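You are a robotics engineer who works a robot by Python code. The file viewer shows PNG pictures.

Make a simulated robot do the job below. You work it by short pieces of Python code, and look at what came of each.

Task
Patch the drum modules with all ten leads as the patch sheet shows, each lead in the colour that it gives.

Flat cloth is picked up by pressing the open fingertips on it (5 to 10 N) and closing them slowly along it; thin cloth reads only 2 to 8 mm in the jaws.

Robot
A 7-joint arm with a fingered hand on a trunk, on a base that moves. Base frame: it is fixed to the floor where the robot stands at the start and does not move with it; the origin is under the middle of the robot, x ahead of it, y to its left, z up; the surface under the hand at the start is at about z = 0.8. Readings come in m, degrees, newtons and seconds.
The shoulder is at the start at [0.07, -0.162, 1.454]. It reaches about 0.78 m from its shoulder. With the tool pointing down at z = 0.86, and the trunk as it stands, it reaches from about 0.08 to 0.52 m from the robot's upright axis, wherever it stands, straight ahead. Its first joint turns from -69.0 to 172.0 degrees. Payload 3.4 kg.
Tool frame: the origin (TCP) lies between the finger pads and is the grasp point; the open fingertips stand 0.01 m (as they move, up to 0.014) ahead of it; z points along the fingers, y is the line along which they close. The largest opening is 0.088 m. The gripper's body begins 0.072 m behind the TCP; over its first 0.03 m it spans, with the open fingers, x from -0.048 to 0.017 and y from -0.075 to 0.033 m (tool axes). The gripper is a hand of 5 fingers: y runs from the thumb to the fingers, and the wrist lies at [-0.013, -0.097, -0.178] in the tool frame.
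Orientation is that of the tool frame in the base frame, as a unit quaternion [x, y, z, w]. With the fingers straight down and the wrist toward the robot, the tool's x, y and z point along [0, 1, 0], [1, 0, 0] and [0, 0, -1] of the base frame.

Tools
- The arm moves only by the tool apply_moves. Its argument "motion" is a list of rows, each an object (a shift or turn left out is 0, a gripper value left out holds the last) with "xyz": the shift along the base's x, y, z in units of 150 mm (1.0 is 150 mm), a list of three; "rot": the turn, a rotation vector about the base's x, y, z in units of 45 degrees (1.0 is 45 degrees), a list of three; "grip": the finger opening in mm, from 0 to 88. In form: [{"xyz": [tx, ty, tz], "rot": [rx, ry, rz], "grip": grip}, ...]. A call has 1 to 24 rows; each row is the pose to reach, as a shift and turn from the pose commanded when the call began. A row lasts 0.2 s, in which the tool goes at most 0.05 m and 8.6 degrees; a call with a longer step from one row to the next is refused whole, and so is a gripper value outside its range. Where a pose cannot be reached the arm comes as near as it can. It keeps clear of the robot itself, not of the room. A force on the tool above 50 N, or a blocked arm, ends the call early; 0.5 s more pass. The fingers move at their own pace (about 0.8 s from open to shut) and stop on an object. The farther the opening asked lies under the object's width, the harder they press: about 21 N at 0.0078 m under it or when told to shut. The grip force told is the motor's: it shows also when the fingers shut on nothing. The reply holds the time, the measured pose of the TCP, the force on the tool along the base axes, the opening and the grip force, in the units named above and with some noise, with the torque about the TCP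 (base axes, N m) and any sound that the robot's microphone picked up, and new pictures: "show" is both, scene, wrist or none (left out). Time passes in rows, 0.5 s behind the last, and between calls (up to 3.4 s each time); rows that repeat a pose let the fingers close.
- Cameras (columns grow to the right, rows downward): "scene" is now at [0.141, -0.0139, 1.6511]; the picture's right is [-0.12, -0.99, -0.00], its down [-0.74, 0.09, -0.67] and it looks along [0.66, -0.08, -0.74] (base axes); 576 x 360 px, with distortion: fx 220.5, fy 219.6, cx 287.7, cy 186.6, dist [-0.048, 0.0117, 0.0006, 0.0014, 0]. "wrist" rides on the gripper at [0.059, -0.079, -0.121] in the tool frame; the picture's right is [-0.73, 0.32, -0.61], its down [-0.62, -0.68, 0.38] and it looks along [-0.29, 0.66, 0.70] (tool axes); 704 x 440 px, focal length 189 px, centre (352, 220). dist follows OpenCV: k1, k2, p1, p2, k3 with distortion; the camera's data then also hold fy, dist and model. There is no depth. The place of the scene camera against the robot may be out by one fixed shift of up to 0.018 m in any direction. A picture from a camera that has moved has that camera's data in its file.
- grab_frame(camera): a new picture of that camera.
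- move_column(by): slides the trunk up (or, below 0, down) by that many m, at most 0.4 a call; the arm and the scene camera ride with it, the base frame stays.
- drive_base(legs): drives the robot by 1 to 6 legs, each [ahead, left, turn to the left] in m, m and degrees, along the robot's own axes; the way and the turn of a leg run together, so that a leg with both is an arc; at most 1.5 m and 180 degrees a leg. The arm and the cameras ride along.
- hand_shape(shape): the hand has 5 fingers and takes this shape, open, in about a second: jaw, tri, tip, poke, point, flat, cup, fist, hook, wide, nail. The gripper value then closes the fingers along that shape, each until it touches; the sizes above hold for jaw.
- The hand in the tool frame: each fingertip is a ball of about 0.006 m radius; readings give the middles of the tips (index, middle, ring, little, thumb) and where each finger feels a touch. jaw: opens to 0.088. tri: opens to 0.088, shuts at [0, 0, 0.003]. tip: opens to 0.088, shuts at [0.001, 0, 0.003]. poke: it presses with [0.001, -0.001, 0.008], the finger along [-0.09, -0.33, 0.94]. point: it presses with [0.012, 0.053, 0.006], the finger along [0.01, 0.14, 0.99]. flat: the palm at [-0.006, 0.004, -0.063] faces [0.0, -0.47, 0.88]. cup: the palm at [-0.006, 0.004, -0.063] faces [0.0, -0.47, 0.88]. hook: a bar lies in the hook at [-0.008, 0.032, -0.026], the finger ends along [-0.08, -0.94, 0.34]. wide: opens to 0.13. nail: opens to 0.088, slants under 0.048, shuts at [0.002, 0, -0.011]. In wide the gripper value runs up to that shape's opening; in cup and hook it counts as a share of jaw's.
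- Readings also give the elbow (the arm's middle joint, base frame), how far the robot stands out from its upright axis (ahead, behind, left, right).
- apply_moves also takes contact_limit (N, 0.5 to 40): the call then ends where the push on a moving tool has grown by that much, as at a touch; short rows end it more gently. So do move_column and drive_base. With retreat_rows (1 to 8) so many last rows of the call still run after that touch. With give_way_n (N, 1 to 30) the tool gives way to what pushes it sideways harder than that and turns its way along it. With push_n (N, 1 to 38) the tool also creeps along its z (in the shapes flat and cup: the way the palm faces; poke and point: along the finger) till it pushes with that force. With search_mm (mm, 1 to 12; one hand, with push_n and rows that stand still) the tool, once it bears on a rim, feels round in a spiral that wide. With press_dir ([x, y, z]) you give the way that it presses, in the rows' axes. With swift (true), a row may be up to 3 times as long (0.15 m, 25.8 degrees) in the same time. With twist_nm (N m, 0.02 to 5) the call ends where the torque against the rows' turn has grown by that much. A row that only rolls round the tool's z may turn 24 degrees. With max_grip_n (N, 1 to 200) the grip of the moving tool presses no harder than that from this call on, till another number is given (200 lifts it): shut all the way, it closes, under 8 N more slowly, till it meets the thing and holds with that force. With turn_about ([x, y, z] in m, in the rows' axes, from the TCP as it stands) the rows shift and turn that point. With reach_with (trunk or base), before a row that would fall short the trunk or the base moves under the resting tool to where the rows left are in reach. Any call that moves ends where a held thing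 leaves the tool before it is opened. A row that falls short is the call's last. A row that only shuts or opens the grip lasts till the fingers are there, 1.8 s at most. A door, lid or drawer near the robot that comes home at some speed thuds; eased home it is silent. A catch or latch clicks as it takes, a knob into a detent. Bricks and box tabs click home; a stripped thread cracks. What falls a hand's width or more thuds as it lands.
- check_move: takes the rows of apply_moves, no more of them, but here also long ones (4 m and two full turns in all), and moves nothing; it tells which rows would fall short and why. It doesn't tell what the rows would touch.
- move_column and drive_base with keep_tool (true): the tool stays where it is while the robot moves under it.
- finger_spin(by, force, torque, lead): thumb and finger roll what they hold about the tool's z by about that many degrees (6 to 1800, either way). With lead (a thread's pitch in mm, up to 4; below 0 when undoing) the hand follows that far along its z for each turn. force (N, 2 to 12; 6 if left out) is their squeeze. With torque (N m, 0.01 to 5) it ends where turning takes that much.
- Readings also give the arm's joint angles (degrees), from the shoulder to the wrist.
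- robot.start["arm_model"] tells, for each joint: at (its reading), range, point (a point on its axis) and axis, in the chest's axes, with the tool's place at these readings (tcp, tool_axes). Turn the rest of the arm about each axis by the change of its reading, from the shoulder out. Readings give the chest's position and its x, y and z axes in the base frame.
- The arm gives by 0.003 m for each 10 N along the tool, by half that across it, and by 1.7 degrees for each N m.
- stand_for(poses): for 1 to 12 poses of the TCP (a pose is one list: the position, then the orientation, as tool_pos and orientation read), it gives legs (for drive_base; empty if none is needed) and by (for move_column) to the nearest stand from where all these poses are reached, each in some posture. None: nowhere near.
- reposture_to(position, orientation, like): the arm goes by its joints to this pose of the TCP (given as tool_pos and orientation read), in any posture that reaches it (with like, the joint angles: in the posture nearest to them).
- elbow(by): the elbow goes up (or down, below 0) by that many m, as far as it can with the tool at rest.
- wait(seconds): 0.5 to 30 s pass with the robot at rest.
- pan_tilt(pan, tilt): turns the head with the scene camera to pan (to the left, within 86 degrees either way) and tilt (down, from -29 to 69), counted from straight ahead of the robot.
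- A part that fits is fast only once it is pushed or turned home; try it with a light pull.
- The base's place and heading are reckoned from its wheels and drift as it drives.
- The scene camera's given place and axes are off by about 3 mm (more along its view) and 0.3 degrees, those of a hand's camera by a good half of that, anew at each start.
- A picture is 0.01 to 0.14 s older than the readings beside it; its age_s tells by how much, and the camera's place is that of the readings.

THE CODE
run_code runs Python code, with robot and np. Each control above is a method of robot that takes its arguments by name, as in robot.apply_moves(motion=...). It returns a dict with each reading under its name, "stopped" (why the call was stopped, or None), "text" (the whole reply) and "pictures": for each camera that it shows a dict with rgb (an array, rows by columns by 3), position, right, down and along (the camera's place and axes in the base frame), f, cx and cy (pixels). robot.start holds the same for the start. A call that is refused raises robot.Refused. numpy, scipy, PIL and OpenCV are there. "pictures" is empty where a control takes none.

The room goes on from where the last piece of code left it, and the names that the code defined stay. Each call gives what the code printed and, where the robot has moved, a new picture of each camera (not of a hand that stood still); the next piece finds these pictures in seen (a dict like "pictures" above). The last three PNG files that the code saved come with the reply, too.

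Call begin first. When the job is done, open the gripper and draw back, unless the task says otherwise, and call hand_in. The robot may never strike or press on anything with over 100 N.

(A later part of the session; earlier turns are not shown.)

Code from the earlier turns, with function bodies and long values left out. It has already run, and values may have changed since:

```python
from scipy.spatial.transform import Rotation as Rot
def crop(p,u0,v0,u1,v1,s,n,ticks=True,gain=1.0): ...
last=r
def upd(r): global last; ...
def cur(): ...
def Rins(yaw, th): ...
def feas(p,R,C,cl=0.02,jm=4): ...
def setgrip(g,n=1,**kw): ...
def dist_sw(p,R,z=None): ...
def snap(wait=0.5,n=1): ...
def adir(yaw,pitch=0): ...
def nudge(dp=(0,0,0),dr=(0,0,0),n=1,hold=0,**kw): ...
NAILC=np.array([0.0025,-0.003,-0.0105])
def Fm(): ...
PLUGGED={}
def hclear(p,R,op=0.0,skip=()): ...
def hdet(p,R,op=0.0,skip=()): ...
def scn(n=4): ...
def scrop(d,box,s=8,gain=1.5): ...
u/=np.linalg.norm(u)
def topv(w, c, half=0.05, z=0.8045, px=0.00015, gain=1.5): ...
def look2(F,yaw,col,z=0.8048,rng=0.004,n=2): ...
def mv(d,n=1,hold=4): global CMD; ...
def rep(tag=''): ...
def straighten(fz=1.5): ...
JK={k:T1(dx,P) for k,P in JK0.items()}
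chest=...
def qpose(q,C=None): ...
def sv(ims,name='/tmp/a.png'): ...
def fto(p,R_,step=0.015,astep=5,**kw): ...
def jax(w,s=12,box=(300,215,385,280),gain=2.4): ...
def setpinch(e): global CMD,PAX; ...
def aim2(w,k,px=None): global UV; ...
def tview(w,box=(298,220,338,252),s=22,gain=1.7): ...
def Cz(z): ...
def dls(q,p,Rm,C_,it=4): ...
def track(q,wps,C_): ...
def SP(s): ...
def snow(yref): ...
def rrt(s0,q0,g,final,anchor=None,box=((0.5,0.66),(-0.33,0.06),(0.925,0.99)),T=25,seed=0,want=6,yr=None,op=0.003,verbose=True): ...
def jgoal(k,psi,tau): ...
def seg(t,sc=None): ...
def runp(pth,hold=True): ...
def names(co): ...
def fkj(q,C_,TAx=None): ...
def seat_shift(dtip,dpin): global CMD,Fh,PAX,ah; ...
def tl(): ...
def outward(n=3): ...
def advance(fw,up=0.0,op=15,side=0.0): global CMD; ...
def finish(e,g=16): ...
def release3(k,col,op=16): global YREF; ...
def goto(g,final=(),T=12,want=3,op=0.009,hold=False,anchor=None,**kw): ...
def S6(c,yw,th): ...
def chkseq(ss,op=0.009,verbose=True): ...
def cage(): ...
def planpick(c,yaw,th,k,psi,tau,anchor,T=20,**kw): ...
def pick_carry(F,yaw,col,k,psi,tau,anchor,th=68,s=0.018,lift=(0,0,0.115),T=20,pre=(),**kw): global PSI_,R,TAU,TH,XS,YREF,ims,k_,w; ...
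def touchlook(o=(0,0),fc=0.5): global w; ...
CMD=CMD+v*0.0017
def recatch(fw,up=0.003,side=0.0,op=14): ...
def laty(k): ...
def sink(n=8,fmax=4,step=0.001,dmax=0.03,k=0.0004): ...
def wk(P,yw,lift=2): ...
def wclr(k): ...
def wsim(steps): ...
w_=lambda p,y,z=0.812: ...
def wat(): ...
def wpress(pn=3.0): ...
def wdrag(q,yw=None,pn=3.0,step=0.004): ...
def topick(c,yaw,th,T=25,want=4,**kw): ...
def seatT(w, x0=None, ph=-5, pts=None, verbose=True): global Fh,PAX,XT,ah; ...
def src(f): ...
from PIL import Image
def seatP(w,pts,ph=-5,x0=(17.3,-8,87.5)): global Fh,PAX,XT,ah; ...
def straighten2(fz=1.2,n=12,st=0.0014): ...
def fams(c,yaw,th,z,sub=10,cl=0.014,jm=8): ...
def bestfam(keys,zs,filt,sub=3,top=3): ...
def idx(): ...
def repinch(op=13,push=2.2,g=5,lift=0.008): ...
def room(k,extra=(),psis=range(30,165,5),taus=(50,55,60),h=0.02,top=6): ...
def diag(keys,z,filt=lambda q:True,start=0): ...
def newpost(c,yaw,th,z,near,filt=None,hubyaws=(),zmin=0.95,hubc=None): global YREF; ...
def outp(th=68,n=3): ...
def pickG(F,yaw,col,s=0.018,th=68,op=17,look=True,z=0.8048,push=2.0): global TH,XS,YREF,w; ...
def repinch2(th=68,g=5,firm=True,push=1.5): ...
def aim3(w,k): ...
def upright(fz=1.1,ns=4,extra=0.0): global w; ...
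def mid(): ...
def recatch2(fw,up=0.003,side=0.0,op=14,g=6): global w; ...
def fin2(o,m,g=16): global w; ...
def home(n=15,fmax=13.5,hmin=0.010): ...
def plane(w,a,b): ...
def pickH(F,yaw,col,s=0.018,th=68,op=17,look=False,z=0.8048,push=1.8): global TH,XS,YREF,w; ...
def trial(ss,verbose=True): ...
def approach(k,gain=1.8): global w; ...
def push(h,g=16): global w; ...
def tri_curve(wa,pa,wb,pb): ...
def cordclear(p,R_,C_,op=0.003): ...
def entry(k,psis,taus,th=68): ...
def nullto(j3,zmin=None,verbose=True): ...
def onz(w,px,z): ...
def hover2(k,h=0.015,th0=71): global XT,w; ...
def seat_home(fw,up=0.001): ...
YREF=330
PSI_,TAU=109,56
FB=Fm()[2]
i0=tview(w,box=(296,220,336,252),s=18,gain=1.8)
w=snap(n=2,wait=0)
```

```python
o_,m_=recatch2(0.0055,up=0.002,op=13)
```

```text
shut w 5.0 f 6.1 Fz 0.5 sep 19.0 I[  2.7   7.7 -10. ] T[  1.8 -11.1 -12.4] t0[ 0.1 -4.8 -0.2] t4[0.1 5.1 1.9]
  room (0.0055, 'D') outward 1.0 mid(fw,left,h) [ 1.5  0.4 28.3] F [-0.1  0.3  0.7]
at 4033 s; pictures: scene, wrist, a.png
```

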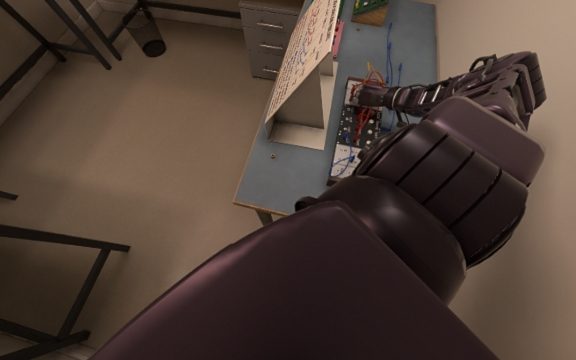

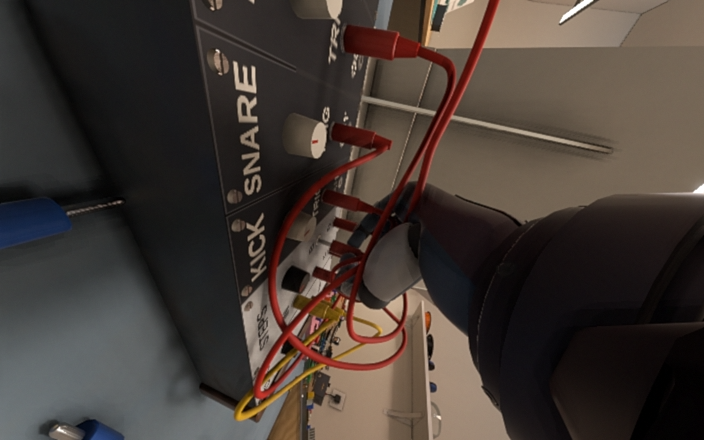

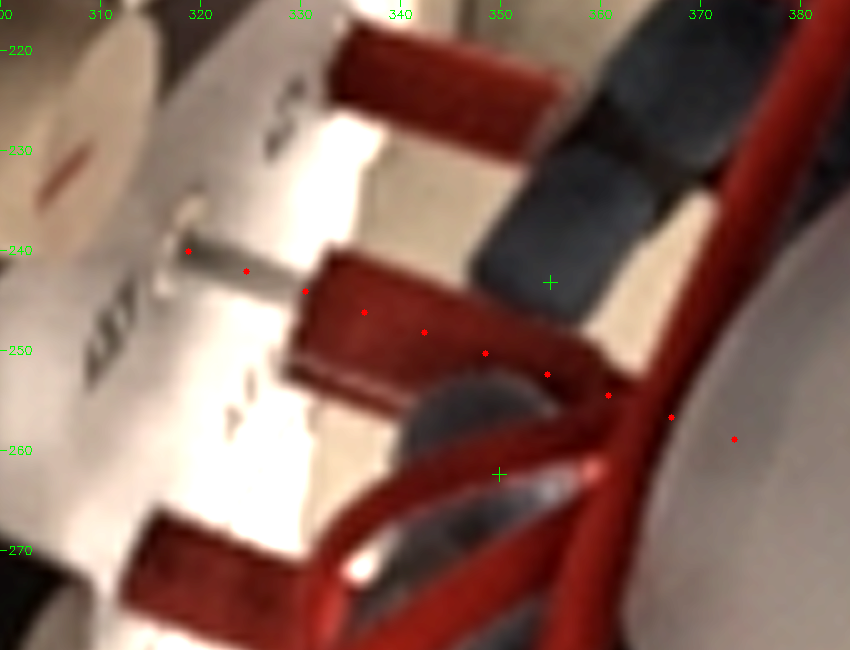

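```python
setpinch(adir(PSI_)*0.0012+[0,0,m_[2]]); straighten(fz=2); sink(3,fmax=3.5); mv([0,0,0.001],hold=1); upd(robot.apply_moves(motion=[{'grip':0}]*5,max_grip_n=16)); sn=home(fmax=6.5)
if not sn: mv([0,0,0.0035],hold=3); rep('ease'); o_,m_=recatch2(0.0,up=0.0255-mid()[2],op=13)
```

```text
str pinch cmd 0.0 0.0 h 27.8 read 2.5 1.1 28.1 | F 0.4 0.0 1.6 w 4.9 g 6 
   pinch cmd 0.0 0.0 h 26.8 read 2.3 1.3 27.8 | F 0.8 -0.0 1.9 w 4.9 g 6 
   pinch cmd 0.0 -0.1 h 25.8 read 1.2 0.1 26.9 | F 0.5 -0.3 2.8 w 4.9 g 6 
   pinch cmd 0.0 -0.1 h 24.8 read 1.1 0.5 26.4 | F 0.5 0.0 4.0 w 4.9 g 6 
   pinch cmd 0.0 -0.0 h 24.3 read 1.1 0.0 25.5 | F 0.5 -0.3 3.5 w 3.6 g 16 
   pinch cmd -0.1 0.1 h 22.9 read 0.9 -0.4 25.0 | F 1.0 0.4 4.7 w 3.6 g 16 
   pinch cmd 0.1 0.4 h 21.4 read -0.3 -0.2 23.8 | F 0.4 0.6 4.6 w 3.9 g 16 
   pinch cmd 0.3 0.7 h 19.9 read 0.7 1.5 23.5 | F -0.2 0.2 5.8 w 3.9 g 16 
   pinch cmd 0.2 0.6 h 18.9 read 0.6 0.7 22.5 | F -1.0 -0.2 7.1 w 3.9 g 16 
  ease pinch cmd 0.3 0.5 h 22.3 read 0.9 -0.2 22.8 | F -1.4 0.7 1.4 w 3.9 g 16 
  shut w 5.2 f 5.9 Fz 0.9 sep 17.3 I[  4.9   6.5 -10.9] T[  1.7 -10.5 -11. ] t0[-2.6 -3.1  1.2] t4[-0.1  4.2  0. ]
  room (0.0047, 'D') outward 2.4 mid(fw,left,h) [-0.3  0.6 24.2] F [ 0.4 -0.2  1.1]
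at 4050 s; pictures: scene, wrist, a.png
```

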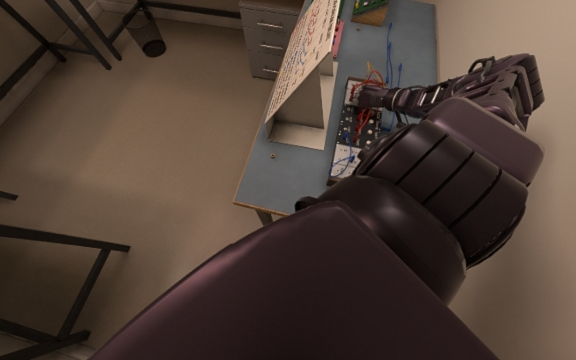

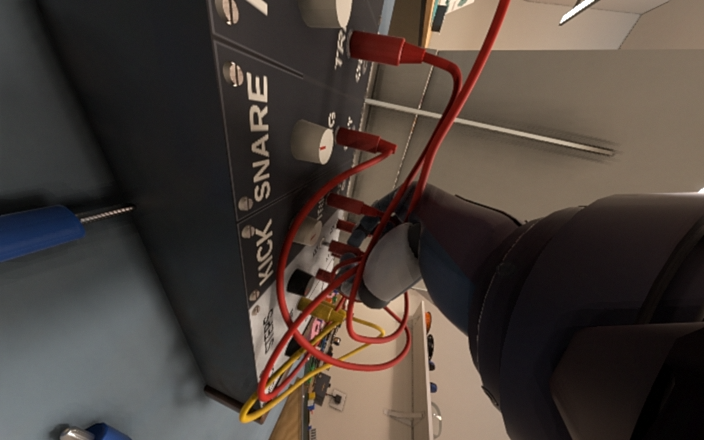

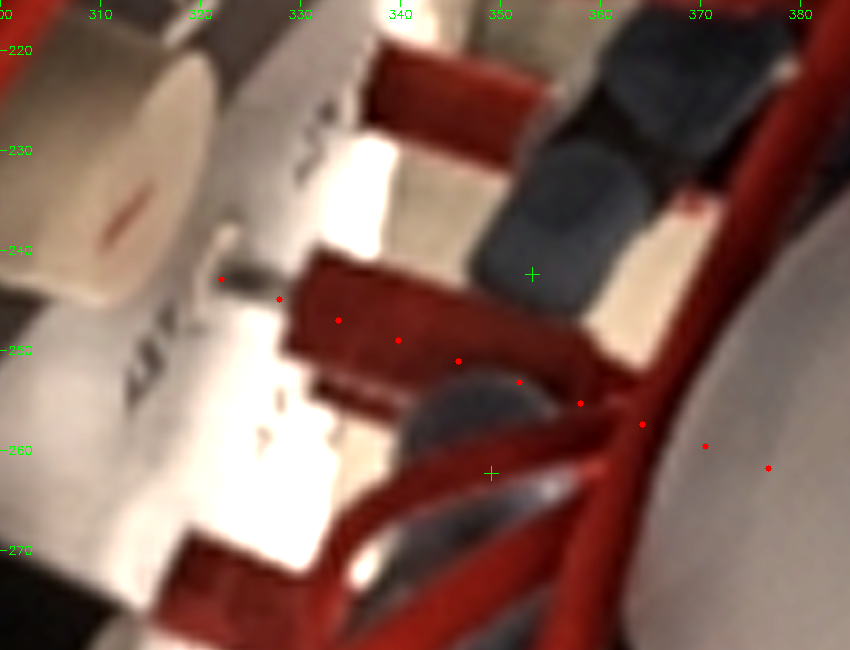

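```python
o_,m_=recatch2(0.0016,up=0.003,op=13)
if abs(o_)<0.002: ok=push(m_[2])
```

```text
shut w 5.3 f 5.4 Fz 0.6 sep 17.3 I[  3.6   6.8 -10.1] T[  2.4 -10.4 -11.4] t0[ 0.5 -4.  -1.9] t4[ 0.7  4.3 -0.9]
  room (0.0045, 'D') outward -1.9 mid(fw,left,h) [ 2.6  1.1 27.2] F [0.1 0.1 0.7]
 w 4.7 f 16.4 Fz 0.3 sep 16.4 I[  4.2   7.3 -10.6] T[  2.5  -8.8 -13.1] t0[-0.2 -3.1 -0.8] t4[1.  2.9 0.2]
   pinch cmd -0.0 -0.0 h 25.7 read 1.7 -0.4 25.6 | F 0.4 0.2 3.3 w 3.9 g 16 
   pinch cmd -0.0 -0.0 h 24.2 read 1.5 -0.2 25.2 | F 0.9 0.1 4.0 w 4.1 g 16 
   pinch cmd -0.1 0.0 h 22.7 read 2.0 0.0 24.8 | F 0.9 -0.1 5.9 w 4.0 g 16 
   pinch cmd -0.1 0.0 h 21.7 read 1.8 0.0 24.3 | F 0.8 -0.3 7.1 w 4.0 g 16 
   pinch cmd 0.2 -0.1 h 20.7 read 2.0 -1.3 23.6 | F 1.0 -0.1 7.6 w 4.0 g 16 
   pinch cmd 0.4 -0.3 h 19.7 read 2.5 -0.0 24.2 | F 0.4 -0.6 9.1 w 4.0 g 16 
   pinch cmd 0.3 -0.4 h 18.7 read 1.7 -1.0 22.8 | F 0.8 0.4 9.6 w 4.0 g 16 
   pinch cmd 0.5 0.0 h 17.7 read 3.3 0.3 21.1 | F 0.8 -0.1 11.1 w 4.3 g 16 
   pinch cmd 0.5 -0.0 h 16.7 read 3.1 0.6 20.7 | F 1.4 -1.1 12.1 w 4.3 g 16 
   pinch cmd 0.9 -0.2 h 15.7 read 2.1 -1.7 22.3 | F 0.1 -1.7 12.4 w 4.4 g 16 
   pinch cmd 0.9 -0.7 h 14.7 read 2.9 -2.0 20.3 | F 0.8 -1.6 13.5 w 4.3 g 16 
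   pinch cmd 1.1 -1.2 h 13.7 read 3.8 -3.2 17.0 | F 0.8 -0.9 10.0 w 4.0 g 16 ['heard: snap']
 w 4.0 f 16.1 Fz 10.0 sep 14.6 I[  2.1   5.6 -10.6] T[ -0.3  -8.3 -14.3] t0[ 1.1 -3.1 -0.3] t1[-1.   4.3 23.3] t4[ 1.3  3.3 -1.5]
True
at 4069 s; pictures: scene, wrist, a.png
```

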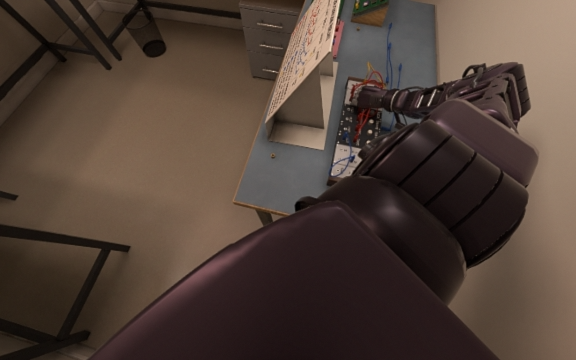

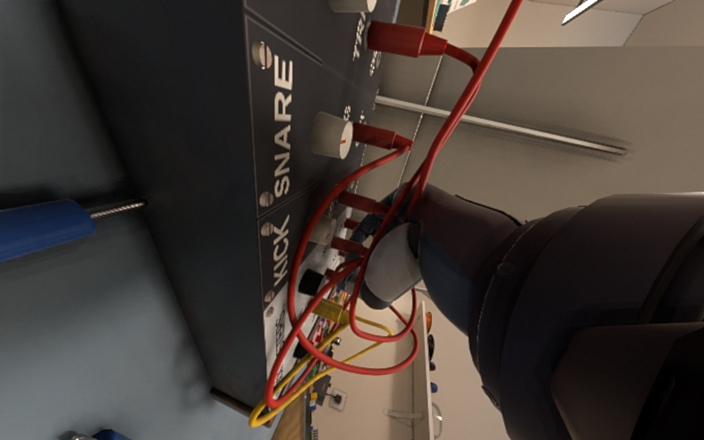

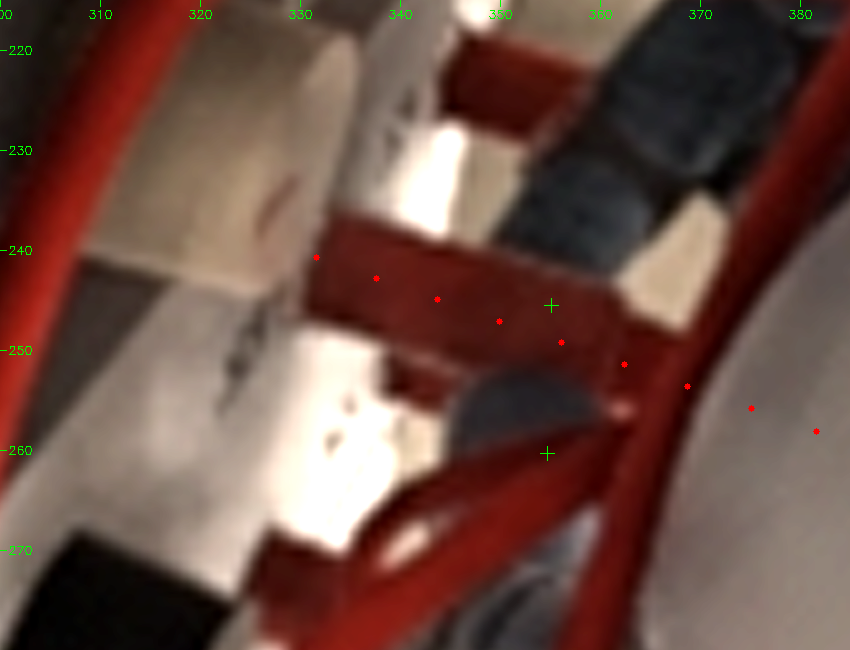

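```python
def release4(k,col,op=14,back=0.006,dyaw=0):
    global YREF
    nudge([0,0,0.0045],hold=3); setgrip(op,n=4); YREF=PSI_+180; s=snow(YREF); b=-adir(PSI_)
    ss=[s+np.r_[b[:2]*back*0.6,0.012,dyaw*0.2,0,0],s+np.r_[b[:2]*back*1.6,0.03,dyaw*0.6,-3,0],s+np.r_[b[:2]*back*1.5,0.09,dyaw,-18,0]]
    PLUGGED.pop(k,None); ok=chkseq(ss,op=op/2000); PLUGGED[k]=col
    for t in ss:
        r=fto(*SP(t),step=0.008,contact_limit=3.5)
        if r['stopped']: print(r['stopped']); return False
    YREF=ss[-1][3]; print('  released',np.round(Fm(),1),last['joint angles']); return True
if release4('B','r'):
    ss=[S6([0.52,-0.06,1.04],270,105),S6([0.56,-0.07,1.05],240,92)]
    if chkseq(ss): runp(ss,False)
w=snap(n=3); wA=w; sv([crop(w,60,130,420,420,2.5,None,gain=1.4,ticks=False) if False else crop(w,100,130,400,400,3,None,gain=1.4,ticks=True)]); d=scn(); Image.fromarray(scrop(d,(300,0,450,200),s=5)).save('/tmp/s.png')
```

```text
[0.496, -0.026, 0.877, 289.145, 146.066, 1.272] m 36 arm 70 hand 5 D [-5, 79, -54, 57, 48, 45, -30]
    [0.498, -0.031, 0.895, 289.145, 143.066, 1.272] m 37 arm 72 hand 11 D [-7, 84, -54, 64, 51, 44, -29]
    [0.498, -0.031, 0.955, 289.145, 128.066, 1.272] m 38 arm 69 hand 25 D [-8, 97, -52, 70, 32, 41, 3]
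  released [-0.1  0.  -0.5] [-9.7, 97.8, -51.7, 71.6, 35.3, 40.2, 0.3]
    [0.52, -0.06, 1.04, 270.0, 105.0, 1.272] m 27 arm 71 hand 75 B [-17, 120, -57, 82, 42, 45, 34]
    [0.56, -0.07, 1.05, 240.0, 92.0, 1.272] m 24 arm 93 hand 96 sheet [-17, 123, -67, 85, 54, 43, 54]
   [0.52, -0.06, 1.04, 270.0, 105.0, 1.27] w 14.5 f 0.1 [-16, 121, -58, 83, 41, 45, 35] 0.087
   [0.56, -0.07, 1.05, 240.0, 92.0, 1.27] w 14.5 f 0.1 [-16, 124, -67, 87, 54, 42, 53] 0.100
at 4080 s; pictures: scene, wrist, a.png, s.png
```

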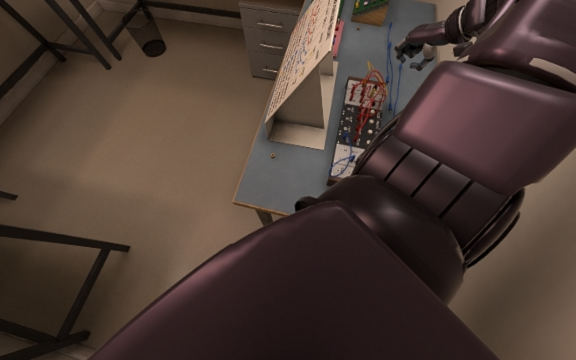

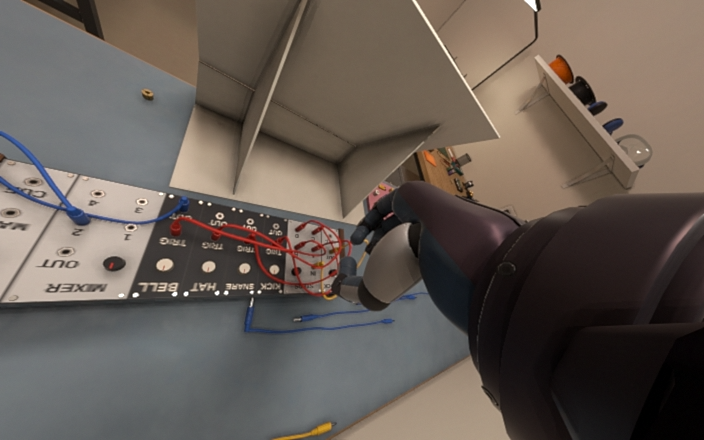

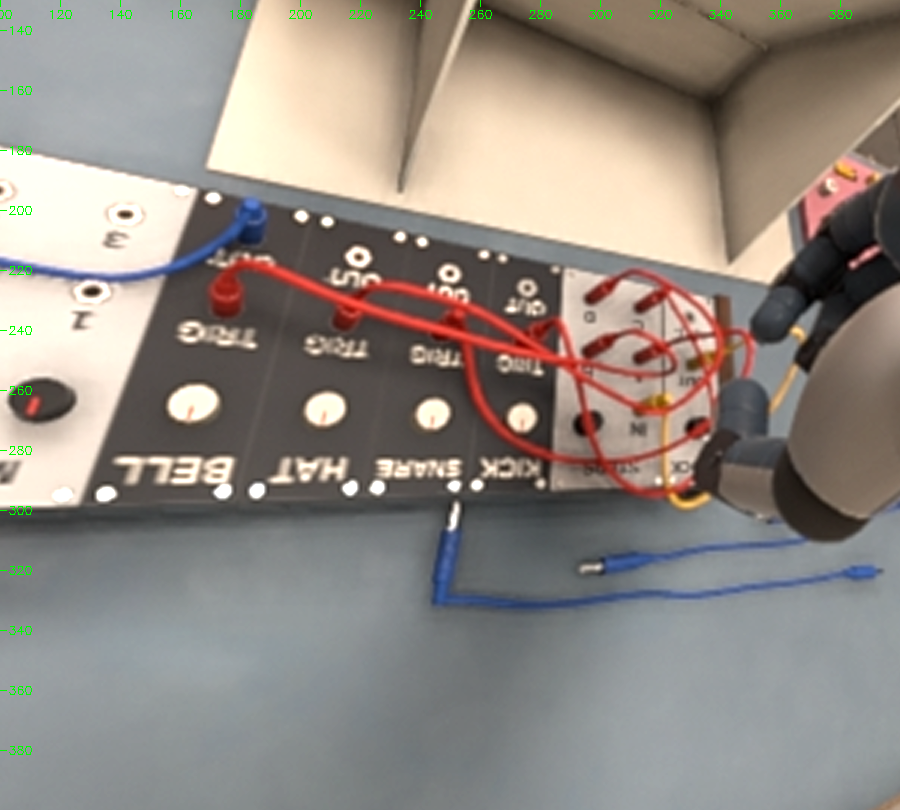

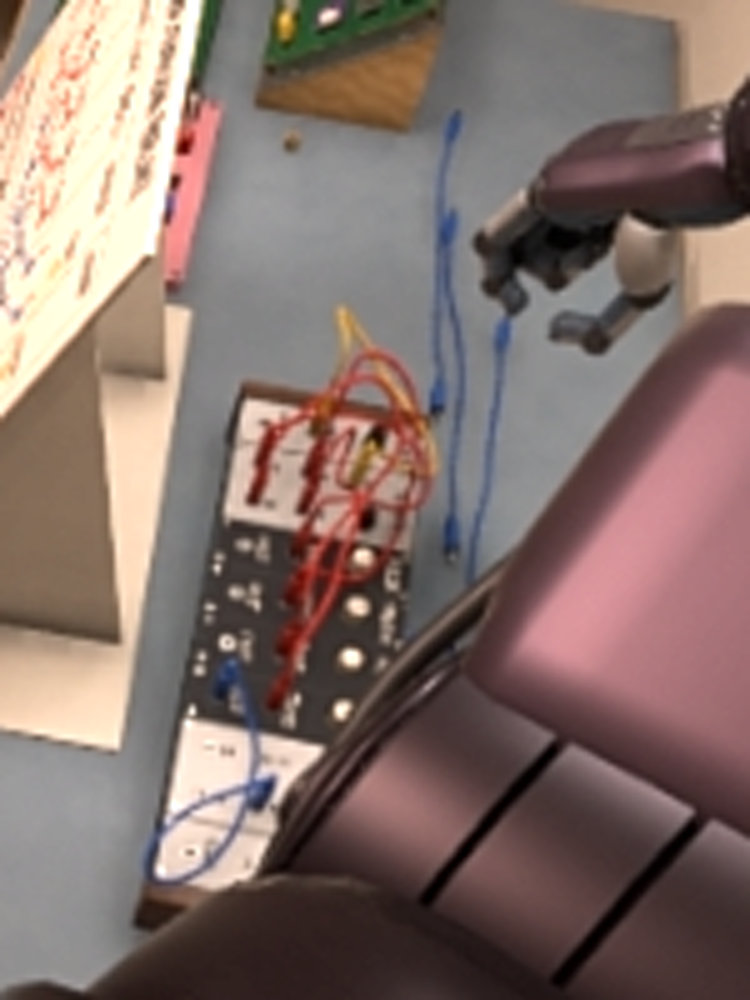

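```python
room('KO'); room('M1'); room('M1',('KO',)); room('MO',('M1',)); room('MO'); room('MAIN',('M1','MO')); room('MAIN'); room('MO',('M1','MAIN')); room('SO',('KO','M1','MO','MAIN')); room('M3',('M1','MO','MAIN')); room('M3',('M1',));room('SO',('KO','M1','M3')); room('HO',('SO','M1','M3')); room('HO',('SO','M1')); room('M3',('HO','M1','MO','MAIN')); room('M4',('M1','M3','MO','MAIN')); room('HO',('SO','M1','M3','M4')); room('MAIN',('M1','M3','M4','MO')); room('MO',('M1','M3','M4')); room('M1',('M3','M4'))
```

```text
KO () 35/50:9sheet 40/50:14case 45/50:13ST 50/55:11ST 55/55:8ST 60/50:5ST 140/50:4KT 145/50:5ST
M1 () 50/50:4M2 55/50:6M2 60/50:7M2 65/50:9M2 70/50:11knob 75/50:9knob 80/50:8knob 85/50:7knob 90/50:6knob 95/50:6knob 100/50:6knob 105/50:7knob 110/50:6M2 115/60:5M2
M1 ('KO',) 50/50:4M2 55/50:6M2 60/50:7M2 65/50:9M2 70/50:11knob 75/50:9knob 80/50:8knob 85/50:7knob 90/50:6knob 95/50:6knob 100/50:6knob 105/50:7knob 110/50:6M2 115/60:5M2
MO ('M1',) 30/60:4M2 100/50:4M2 105/50:6M2 110/50:7M2 115/50:9M2 120/50:11M2 125/50:13M2 130/50:13knob 135/50:11knob 140/55:10knob 145/50:8knob 150/50:7knob 155/50:6knob 160/50:5knob
MO () 30/60:4M2 100/50:4M2 105/50:6M2 110/50:7M2 115/50:9M2 120/50:11M2 125/50:13M2 130/50:13knob 135/50:11knob 140/55:10knob 145/50:8knob 150/50:7knob 155/50:6knob 160/50:5knob
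MAIN ('M1', 'MO') 30/50:15case 35/50:15case 40/50:15case 45/50:15case 50/50:15case 55/50:15case 60/50:14knob 65/60:13knob 70/50:11knob 75/50:9knob 80/50:8knob 85/50:7knob 90/50:7knob 95/50:6knob 100/50:6knob 105/50:7knob 110/50:7knob 115/50:8knob 120/50:9knob 125/50:10knob 130/50:12knob 135/50:13knob 140/50:13MO 145/50:12MO 150/55:10MO 155/60:8MO 160/60:5MO
MAIN () 30/50:15case 35/50:15case 40/50:15case 45/50:15case 50/50:15case 55/50:15case 60/50:14knob 65/60:13knob 70/50:11knob 75/50:9knob 80/50:8knob 85/50:7knob 90/50:7knob 95/50:6knob 100/50:6knob 105/50:7knob 110/50:7knob 115/50:8knob 120/50:9knob 125/50:10knob 130/50:12knob 135/50:13knob 140/50:14knob 145/50:15case 150/50:14M2 155/55:12M2 160/60:10M2
MO ('M1', 'MAIN') 110/50:4MAIN 115/50:4MAIN 120/50:5MAIN 125/50:7MAIN 130/50:9MAIN 135/50:11knob 140/55:10knob 145/50:8knob 150/50:7knob 155/50:6knob 160/50:5knob
SO ('KO', 'M1', 'MO', 'MAIN') 30/50:13sheet 35/50:14case 40/50:14case 45/50:13HT 50/55:11HT 55/55:8HT 60/50:5HT 140/50:4ST 145/50:5HT
M3 ('M1', 'MO', 'MAIN') 30/50:14case 35/50:13M2 40/50:12M2 45/50:10M2 50/50:9M2 55/55:7M2 60/60:5M2 140/50:4M1 145/50:6M1 150/50:5M2
M3 ('M1',) 30/50:14case 35/50:13M2 40/50:12M2 45/50:10M2 50/50:9M2 55/55:7M2 60/60:5M2 140/50:4M1 145/50:6M1 150/50:5M2
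SO ('KO', 'M1', 'M3') 30/50:13sheet 35/50:14case 40/50:14case 45/50:13HT 50/55:11HT 55/55:8HT 60/50:5HT 140/50:4ST 145/50:5HT
HO ('SO', 'M1', 'M3') 60/50:4BO
HO ('SO', 'M1') 60/50:4BO
M3 ('HO', 'M1', 'MO', 'MAIN') 30/50:14case 35/50:13M2 40/50:12M2 45/50:10M2 50/50:9M2 55/55:7M2 60/60:5M2 140/50:4M1 145/50:6M1 150/50:5M2
M4 ('M1', 'M3', 'MO', 'MAIN') 30/50:12M3 35/50:14M3 40/50:14MAIN 45/50:13MAIN 50/55:11MAIN 55/55:8MAIN 60/55:5MAIN 140/50:4M2 145/50:5MAIN
HO ('SO', 'M1', 'M3', 'M4') 60/50:4BO
MAIN ('M1', 'M3', 'M4', 'MO') 30/50:11M4 35/50:14M4 40/50:15case 45/50:15case 50/50:15case 55/50:15case 60/50:14knob 65/60:13knob 70/50:11knob 75/50:9knob 80/50:8knob 85/50:7knob 90/50:7knob 95/50:6knob 100/50:6knob 105/50:7knob 110/50:7knob 115/50:8knob 120/50:9knob 125/50:10knob 130/50:12knob 135/50:13knob 140/50:13MO 145/50:12MO 150/55:10MO 155/60:8MO 160/60:5MO
MO ('M1', 'M3', 'M4') 100/50:4M2 105/50:6M2 110/50:7M2 115/50:9M2 120/50:11M2 125/50:13M2 130/50:13knob 135/50:11knob 140/55:10knob 145/50:8knob 150/50:7knob 155/50:6knob 160/50:5knob
M1 ('M3', 'M4')
at 4080 s; pictures: none, as the robot has not moved
```

```python
def Rroll(psi,tau,roll): return Rot.from_rotvec(adir(psi)*np.radians(roll))*Rins(psi,tau)
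old=dict(PLUGGED)
for extra in ((),('SO','M1','M3')):
    for e in extra: PLUGGED[e]='b'
    print(extra)
    for psi in list(range(-20,100,8))+list(range(100,200,12)):
        row=[]
        for tau in (40,50,60):
            R_=Rins(psi,tau); p=JK['HO']+[0,0,0.021]-R_.apply(NAILC); d=hdet(p,R_,skip=('HO',)); d.pop('tips'); ks=sorted(d,key=d.get)[:2]; row.append('%d: '%tau+','.join('%d%s'%(round(d[k]*1000),k) for k in ks))
        print('  ',psi,' | '.join(row))
    PLUGGED.clear(); PLUGGED.update(old)
```

```text
()
   -20 40: 2sheet,10BO | 50: -7sheet,10BO | 60: -14sheet,11BO
   -12 40: 7BO,9sheet | 50: 0sheet,7BO | 60: -6sheet,8BO
   -4 40: 5BO,14sheet | 50: 5BO,6sheet | 60: 0sheet,5BO
   4 40: 3BO,16case | 50: 3BO,11sheet | 60: 3BO,6sheet
   12 40: -1BO,16case | 50: 0BO,15sheet | 60: 1BO,11sheet
   20 40: -4BO,16case | 50: -4BO,15case | 60: -3BO,15sheet
   28 40: -4BO,16case | 50: -7BO,15case | 60: -7BO,15case
   36 40: 0BO,16BT | 50: -4BO,15case | 60: -8BO,15case
   44 40: 4BO,12BT | 50: -1BO,14BT | 60: -4BO,14BT
   52 40: 7BO,9BT | 50: 2BO,9BT | 60: -2BO,8case
   60 40: 6BT,9HT | 50: 5BO,5BT | 60: 1BO,5BT
   68 40: 5HT,5BT | 50: 2BT,6HT | 60: 0BT,5BO
   76 40: 2HT,6BT | 50: 1BT,2HT | 60: -4BT,3HT
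   84 40: -1HT,7BT | 50: -1HT,1BT | 60: -5BT,-4knob
   92 40: -3HT,9BT | 50: -3HT,2BT | 60: -5BT,-3HT
   100 40: -5HT,11BT | 50: -4HT,3BT | 60: -5BT,-4HT
   112 40: -8HT,8BO | 50: -9HT,3BO | 60: -8HT,0BT
   124 40: -3HT,2BO | 50: -5HT,-3BO | 60: -6HT,-5BO
   136 40: -3BO,4HT | 50: -7BO,1HT | 60: -9BO,0HT
   148 40: -6BO,10HT | 50: -6BO,5BT | 60: -6BO,-4BT
   160 40: -3BO,6ST | 50: -2BO,0BT | 60: -7BT,-2BO
   172 40: 4BO,5ST | 50: 0BT,1ST | 60: -2ST,-2BT
   184 40: 6BT,7ST | 50: 1ST,4BT | 60: -5ST,4BT
   196 40: 8BT,10ST | 50: 2ST,7BT | 60: -5ST,6BT
('SO', 'M1', 'M3')
   -20 40: -3SO,2sheet | 50: -7sheet,-2SO | 60: -14sheet,-2SO
   -12 40: 2SO,7BO | 50: 0sheet,2SO | 60: -6sheet,2SO
   -4 40: 5BO,6SO | 50: 5BO,6sheet | 60: 0sheet,5BO
   4 40: 3BO,9SO | 50: 3BO,10SO | 60: 3BO,6sheet
   12 40: -1BO,12SO | 50: 0BO,13SO | 60: 1BO,11sheet
   20 40: -4BO,15SO | 50: -4BO,15SO | 60: -3BO,15sheet
   28 40: -4BO,16case | 50: -7BO,15case | 60: -7BO,15case
   36 40: 0BO,16BT | 50: -4BO,15case | 60: -8BO,15case
   44 40: 4BO,12BT | 50: -1BO,14BT | 60: -4BO,14BT
   52 40: 7BO,9BT | 50: 2BO,9BT | 60: -2BO,7M3
   60 40: 6BT,9HT | 50: 5BO,5BT | 60: 1BO,2M3
   68 40: 5HT,5BT | 50: 2BT,6HT | 60: 0BT,2M3
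   76 40: 2HT,6BT | 50: 1BT,2HT | 60: -4BT,3HT
   84 40: -1HT,7BT | 50: -1HT,1BT | 60: -5BT,-4knob
   92 40: -3HT,9BT | 50: -3HT,2BT | 60: -5BT,-3HT
   100 40: -5HT,11BT | 50: -4HT,3BT | 60: -5BT,-4HT
   112 40: -8HT,8BO | 50: -9HT,3BO | 60: -8HT,0BT
   124 40: -3HT,2BO | 50: -5HT,-3BO | 60: -6HT,-5BO
   136 40: -3BO,4HT | 50: -7BO,1HT | 60: -9BO,0HT
   148 40: -6BO,10HT | 50: -6BO,5BT | 60: -6BO,-4BT
   160 40: -3BO,6ST | 50: -2BO,0BT | 60: -7BT,-2BO
   172 40: 4BO,5ST | 50: 0BT,1ST | 60: -2ST,-2BT
   184 40: 3SO,6BT | 50: 1ST,3SO | 60: -5ST,3SO
   196 40: -2SO,8BT | 50: -2SO,2ST | 60: -5ST,-1SO
at 4080 s; pictures: none, as the robot has not moved
```

```python
entry('M1',range(60,85,5),(52,56),th=70)
F,yaw,rms,w=look2(np.array([0.593,-0.078,0.8048]),180,'b',rng=0.008); c=F-adir(yaw)*0.018; z=chest()[0][2]; g,fin=jgoal('M1',70,54)
keys=[np.r_[0.63,-0.08,0.92,190,76],np.r_[c+[0.01,0,0.03],yaw,68],np.r_[c,yaw,68],np.r_[c+[0.03,-0.02,0.02],yaw,70],np.r_[0.67,-0.2,0.83,180,76],np.r_[0.68,-0.33,0.83,180,78],np.r_[0.63,-0.29,0.93,200,85],np.r_[0.55,-0.25,0.98,230,108],g]+fin
print([hclear(*SP(np.r_[k,0]),0.008) for k in keys[:7]])
for z in (1.25,1.32): print(z); diag(keys,z)
```

```text
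60 52: 13M2/10M2/13M2/7M2 | 56: 12M2/9M2/11M2/7M2
65 52: 14M2/13M2/14M2/9M2 | 56: 13M2/12M2/13M2/9M2
70 52: 14knob/15knob/13knob/8knob | 56: 15M2/13M2/13knob/8knob
75 52: 14knob/13knob/12knob/7knob | 56: 15knob/12M2/12knob/7knob
80 52: 14knob/12knob/11knob/5knob | 56: 14knob/12M2/11knob/5knob
  plug [ 0.589  -0.0788  0.8048] yaw 179.7 rms 0.23 | edge [-1.7  0.4] -3.1
[(0.044, 'wall'), (0.0351, 'case'), (0.0096, 'table'), (0.0306, 'table'), (0.0194, 'wall'), (0.015, 'wall'), (0.0546, 'wall')]
1.25
   [-55, 113, -57, 84, 105, 51, 64] reached 7 / 10 m 3 [-43, 119, -53, 140, 140, 77, -64] [ 0.51  -0.232  0.95 ]
   [-2, 106, -84, 84, 87, 30, 60] reached 8 / 10 m 2 [-27, 100, -57, 135, 139, 79, -94] [ 0.497 -0.226  0.921]
   [50, 109, -114, 84, 54, 13, 77] reached 0 / 10 m 8 [72, 102, -139, 77, 74, 16, 63] [ 0.622 -0.079  0.869]
   [-55, 113, -57, 84, -75, -51, -116] reached 6 / 10 m 3 [-46, 112, -78, 126, -63, -76, -169] [ 0.63 -0.29  0.93]
   [-2, 106, -84, 84, -93, -30, -120] reached 5 / 10 m 3 [-17, 99, -101, 119, -61, -71, -169] [ 0.655 -0.31   0.88 ]
   [50, 109, -114, 84, -126, -13, -103] reached 0 / 10 m 8 [72, 102, -139, 77, -106, -16, -117] [ 0.622 -0.079  0.869]
   [93, 56, 127, 84, 122, 71, 73] reached 0 / 10 m 3 [86, 62, 144, 77, 123, 63, 74] [ 0.622 -0.079  0.869]
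   [139, 70, 117, 84, 100, 44, 62] reached 7 / 10 m 3 [135, 60, 128, 140, 140, 78, -63] [ 0.51  -0.232  0.95 ]
   [-41, 41, 63, 84, 70, -57, -2] reached 4 / 10 m 15 [-51, 8, 62, 102, 63, -45, -5] [ 0.674 -0.256  0.83 ]
   [93, 56, 127, 84, -58, -71, -107] reached 0 / 10 m 3 [86, 62, 144, 77, -58, -63, -106] [ 0.622 -0.079  0.869]
   [139, 70, 117, 84, -80, -44, -118] reached 6 / 10 m 3 [129, 68, 105, 126, -63, -78, -168] [ 0.63 -0.29  0.93]
1.32
   [-50, 96, -42, 72, 94, 34, 58] reached 3 / 10 m 3 [-63, 67, -11, 76, 102, 25, 25] [ 0.664 -0.183  0.829]
   [14, 94, -97, 72, 86, 28, 58] reached 10 / 10 m 2 [-9, 73, -73, 108, 133, 76, -102] [ 0.497 -0.226  0.866]
   [142, 139, -129, 72, 75, -46, -10] reached 3 / 10 m 2 [153, 145, -135, 54, 84, -35, -23] [ 0.637 -0.099  0.825]
   [-50, 96, -42, 72, -86, -34, -122] reached 3 / 10 m 3 [-63, 67, -12, 76, -78, -25, -155] [ 0.664 -0.183  0.829]
   [14, 94, -97, 72, -94, -28, -122] reached 5 / 10 m 5 [-9, 83, -105, 103, -55, -70, -167] [ 0.663 -0.317  0.863]
   [-24, 34, 64, 72, -120, 60, 162] reached 4 / 10 m 11 [-30, 6, 72, 85, -121, 52, 153] [ 0.673 -0.237  0.83 ]
   [130, 84, 138, 72, 94, 34, 58] reached 7 / 10 m 3 [127, 77, 143, 129, 141, 72, -76] [ 0.51  -0.232  0.95 ]
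   [-38, 41, 51, 72, 75, -46, -10] reached 4 / 10 m 14 [-52, 7, 51, 91, 71, -30, -16] [ 0.677 -0.293  0.83 ]
   [130, 84, 138, 72, -86, -34, -122] reached 5 / 10 m 3 [130, 102, 121, 99, -58, -64, -168] [ 0.672 -0.323  0.847]
at 4081 s; pictures: scene, wrist
```

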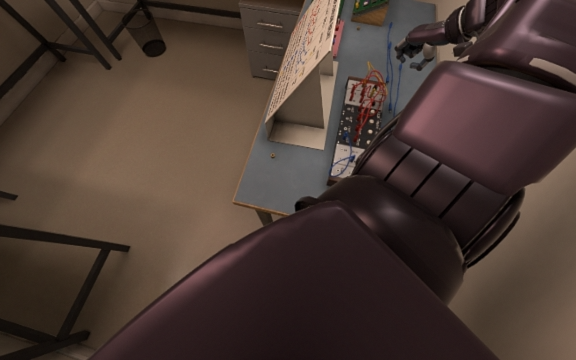

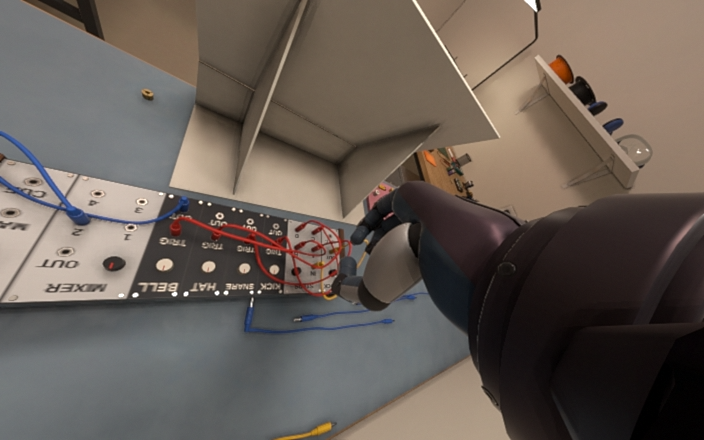

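```python
LIM=np.degrees(np.array([j['range'] for j in robot.start['arm_model']['joints']])) if False else None
def margin(q): return track(q,[qpose(q)],chest())[0]
def bestq(k,psi,tau,zs=(1.2,1.28,1.36,1.44),h=0.025):
    for z in zs:
        s=np.r_[JK[k]+[0,0,h],psi+180,90+tau,z]; kk=SP(s)
        if dist_sw(*kk,z)>0.56: print('  ',z,'far'); continue
        Q,E=feas(*kk,Cz(z),cl=0.015,jm=3); out=[]
        for q in Q[::3]:
            m,cl,_=track(q,[kk],Cz(z)); out.append((min(m,25),cl,q))
        out.sort(key=lambda t:-t[0]); sel=[]
        for o in out:
            if all(np.abs(o[2]-x[2]).max()>1.0 for x in sel): sel.append(o)
        print('  ',z,' | '.join('m%.0f c%.0f %s'%(o[0],o[1]*1000,np.round(np.degrees(o[2])).astype(int).tolist()) for o in sel[:3]))
for k,psi in (('M1',70),('M1',85),('M3',35),('M4',40),('MAIN',50),('HO',58),('KO',43)): print(k,psi); bestq(k,psi,52)
```

```text
M1 70
   1.2 m9 c19 [-48, 10, 38, 135, 15, -37, -43] | m6 c57 [58, 99, -135, 135, -42, -74, 72] | m3 c72 [31, 96, -110, 135, 138, 78, -105]
   1.28 m16 c28 [-51, 19, 23, 119, -19, -25, -7] | m11 c33 [-55, 70, -16, 119, 132, 64, -115] | m11 c33 [-55, 70, -16, 119, -48, -64, 65]
   1.36 m25 c40 [-39, 56, -26, 100, -57, -54, 67] | m25 c30 [-41, 14, 20, 100, -40, -13, 8] | m24 c47 [-36, 59, -32, 100, 124, 57, -111]
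   1.44 m25 c17 [-30, 11, 20, 76, 44, 9, -82] | m25 c93 [-18, 50, -51, 76, 117, 56, -97] | m25 c17 [-30, 11, 20, 76, -136, -9, 98]
M1 85
   1.2 m14 c25 [-51, 11, 45, 130, -129, 33, 101] | m14 c57 [36, 102, -118, 130, 121, 64, -101] | m14 c57 [36, 102, -118, 130, -59, -64, 79]
   1.28 m17 c32 [-49, 14, 34, 115, -125, 18, 92] | m13 c17 [-53, 20, 29, 115, 35, -11, -63] | m12 c84 [-6, 85, -81, 115, -60, -69, 84]
   1.36 m25 c52 [-34, 65, -41, 96, 109, 53, -98] | m24 c63 [-28, 68, -51, 96, -69, -57, 83] | m24 c30 [-42, 14, 27, 96, -83, 11, 43]
   1.44 m25 c23 [-30, 12, 27, 71, -41, 20, -7] | m25 c83 [-21, 51, -49, 71, 96, 48, -86] | m25 c89 [-17, 53, -56, 71, -80, -51, 94]
M3 35
   1.2 m4 c9 [-27, 11, 18, 135, -33, -78, -7] | m4 c71 [76, -19, 139, 135, -150, 60, 14]
   1.28 m12 c24 [-30, 14, 10, 119, -40, -69, 11] | m6 c55 [-31, 22, 4, 119, 141, 75, -161] | m4 c60 [65, -19, 140, 119, -139, 53, 9]
   1.36 m19 c26 [-26, 14, 5, 100, 131, 61, -154] | m18 c37 [-26, 18, 1, 100, -47, -64, 30] | m3 c30 [51, -20, 135, 100, -127, 44, 3]
   1.44 m25 c27 [-19, 14, 0, 76, 121, 53, -135] | m25 c17 [-18, 11, 4, 76, -62, -50, 43] | m10 c14 [42, -13, 137, 76, -111, 42, -17]
M4 40
   1.2 m3 c14 [-36, 12, 12, 141, -35, -76, -3]
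   1.28 m13 c29 [-37, 16, 5, 124, -44, -69, 16] | m7 c58 [-37, 24, -1, 124, 138, 75, -157]
   1.36 m20 c29 [-32, 16, 0, 105, -52, -61, 30] | m20 c17 [-32, 12, 3, 105, 127, 57, -153]
   1.44 m24 c34 [-23, 18, -9, 81, 120, 57, -130] | m24 c34 [-23, 18, -9, 81, -60, -57, 50] | m3 c101 [167, 143, 137, 81, 139, 76, -113]
MAIN 50
   1.2 
   1.28 m14 c28 [-52, 19, 4, 128, -49, -57, 24] | m14 c16 [-52, 27, -2, 128, 130, 64, -149]
   1.36 m22 c46 [-44, 23, -6, 108, -59, -56, 42] | m22 c46 [-44, 23, -6, 108, 121, 56, -138]
   1.44 m25 c33 [-35, 18, -8, 85, 108, 49, -123] | m25 c54 [-33, 24, -16, 85, -67, -56, 60] | m5 c99 [161, 138, 128, 85, 132, 77, -105]
HO 58
   1.2 m19 c25 [-23, 12, 38, 125, 3, -54, -42] | m17 c22 [-49, 55, 16, 125, -15, -61, 26] | m8 c25 [-6, 93, -54, 125, -17, -73, 70]
   1.28 m25 c25 [-27, 15, 28, 110, -10, -38, -24] | m25 c25 [-38, 55, -3, 110, -28, -56, 39] | m12 c25 [-38, 55, -3, 110, 152, 56, -141]
   1.36 m25 c25 [-23, 13, 25, 92, -25, -24, -12] | m25 c25 [-25, 48, -17, 92, -40, -49, 49] | m25 c25 [-28, 38, -4, 92, 139, 42, -143]
   1.44 m25 c25 [-16, 18, 14, 66, 107, 18, -137] | m25 c20 [-7, 2, 43, 66, -121, 3, 63] | m25 c25 [-4, 47, -50, 66, 133, 51, -104]
KO 43
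   1.2 m25 c17 [5, 6, 47, 108, -11, -56, -53] | m18 c17 [67, -5, 114, 108, 5, -51, -152] | m15 c17 [-21, 44, 17, 108, -9, -66, 5]
   1.28 m25 c17 [-9, 20, 28, 94, -20, -47, -15] | m17 c17 [53, -6, 112, 94, 17, -41, -150] | m17 c17 [-6, 68, -34, 94, -11, -64, 53]
   1.36 m25 c17 [-7, 20, 21, 74, -35, -34, 4] | m25 c17 [0, 55, -38, 74, -22, -55, 56] | m24 c17 [9, 1, 57, 74, -16, -20, -55]
   1.44 m25 c17 [4, 24, 7, 41, 111, 26, -130] | m25 c17 [15, 9, 62, 41, 22, 5, -97] | m25 c17 [20, 7, 75, 41, -51, 6, -37]
at 4081 s; pictures: none, as the robot has not moved
```

```python
z=chest()[0][2]; zt=1.42
ss=[np.r_[0.61,-0.08,0.97,205,80,z],np.r_[0.625,-0.08,0.89,185,72,z],np.r_[c+[0.012,0,0.032],yaw,68,z],np.r_[c,yaw,68,z],np.r_[c+[0.03,-0.02,0.02],yaw,70,z],np.r_[0.665,-0.22,0.83,180,78,z],np.r_[0.665,-0.22,0.83,180,78,1.37],np.r_[0.675,-0.33,0.83,180,80,1.37],np.r_[0.675,-0.33,0.83,180,80,zt],np.r_[0.63,-0.29,0.93,200,85,zt],np.r_[0.55,-0.25,0.98,230,108,zt],np.r_[g,zt]]+[np.r_[f,zt] for f in fin]
ok=chkseq(ss,op=0.006); print(ok)
if chkseq(ss[:4],verbose=False): setgrip(17); runp(ss[:3],False); F,yaw,rms,w=look2(F,yaw,'b',rng=0.006); sv([IML,topv(w,(0.605,-0.075),half=0.04,px=0.00014)])
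```

```text
[0.61, -0.08, 0.97, 205.0, 80.0, 1.27] m 25 arm 58 hand 55 wall [-11, 111, -76, 85, 75, 34, 61]
    [0.625, -0.08, 0.89, 185.0, 72.0, 1.27] m 37 arm 48 hand 46 wall [-8, 97, -79, 77, 93, 31, 60]
    [0.619, -0.079, 0.837, 179.68, 68.0, 1.27] m 50 arm 49 hand 37 case [-7, 86, -77, 67, 94, 31, 62]
    [0.607, -0.079, 0.805, 179.68, 68.0, 1.27] m 51 arm 55 hand 10 table [-4, 80, -76, 61, 92, 28, 62]
    [0.637, -0.099, 0.825, 179.68, 70.0, 1.27] m 47 arm 39 hand 15 table [-10, 86, -79, 68, 99, 34, 57]
    [0.665, -0.22, 0.83, 180.0, 78.0, 1.27] m 28 arm 32 hand 30 wall [-18, 91, -86, 95, 124, 53, 26]
    [0.665, -0.22, 0.83, 180.0, 78.0, 1.37] m 29 arm 32 hand 30 wall [-15, 71, -84, 71, 121, 46, 28]
    [0.675, -0.33, 0.83, 180.0, 80.0, 1.37] m 18 arm 28 hand 26 wall [-23, 68, -86, 84, 128, 63, 16]
    [0.675, -0.33, 0.83, 180.0, 80.0, 1.42] m 21 arm 28 hand 26 wall [-20, 58, -86, 69, 126, 57, 20]
    [0.63, -0.29, 0.93, 200.0, 85.0, 1.42] m 22 arm 30 hand 28 wall [-17, 81, -88, 97, 122, 57, -1]
    [0.55, -0.25, 0.98, 230.0, 108.0, 1.42] m 25 arm 70 hand 67 wall [-7, 90, -81, 115, 137, 54, -56]
    [0.497, -0.226, 0.941, 250.0, 132.0, 1.42] m 17 arm 84 hand 61 M2 [-2, 75, -79, 105, 134, 64, -90]
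    [0.497, -0.226, 0.901, 250.0, 144.0, 1.42] m 9 arm 97 hand 29 M2 [-4, 62, -78, 91, 130, 72, -96]
    [0.497, -0.226, 0.866, 250.0, 144.0, 1.42] m 10 arm 106 hand 9 knob [-5, 56, -75, 80, 127, 68, -94]
True
   [0.61, -0.08, 0.97, 205.0, 80.0, 1.27] w 17.7 f 0.1 [-10, 112, -76, 85, 74, 34, 62] 0.057
   [0.62, -0.08, 0.89, 185.0, 72.0, 1.27] w 17.7 f 0.1 [-6, 97, -80, 78, 93, 32, 59] 0.047
   [0.62, -0.08, 0.84, 179.68, 68.0, 1.27] w 17.7 f 0.1 [-5, 87, -78, 68, 96, 30, 60] 0.053
  plug [ 0.5889 -0.0772  0.8048] yaw 177.7 rms 0.31 | edge [1.3 0.2] -1.8
at 4087 s; pictures: scene, wrist, a.png
```

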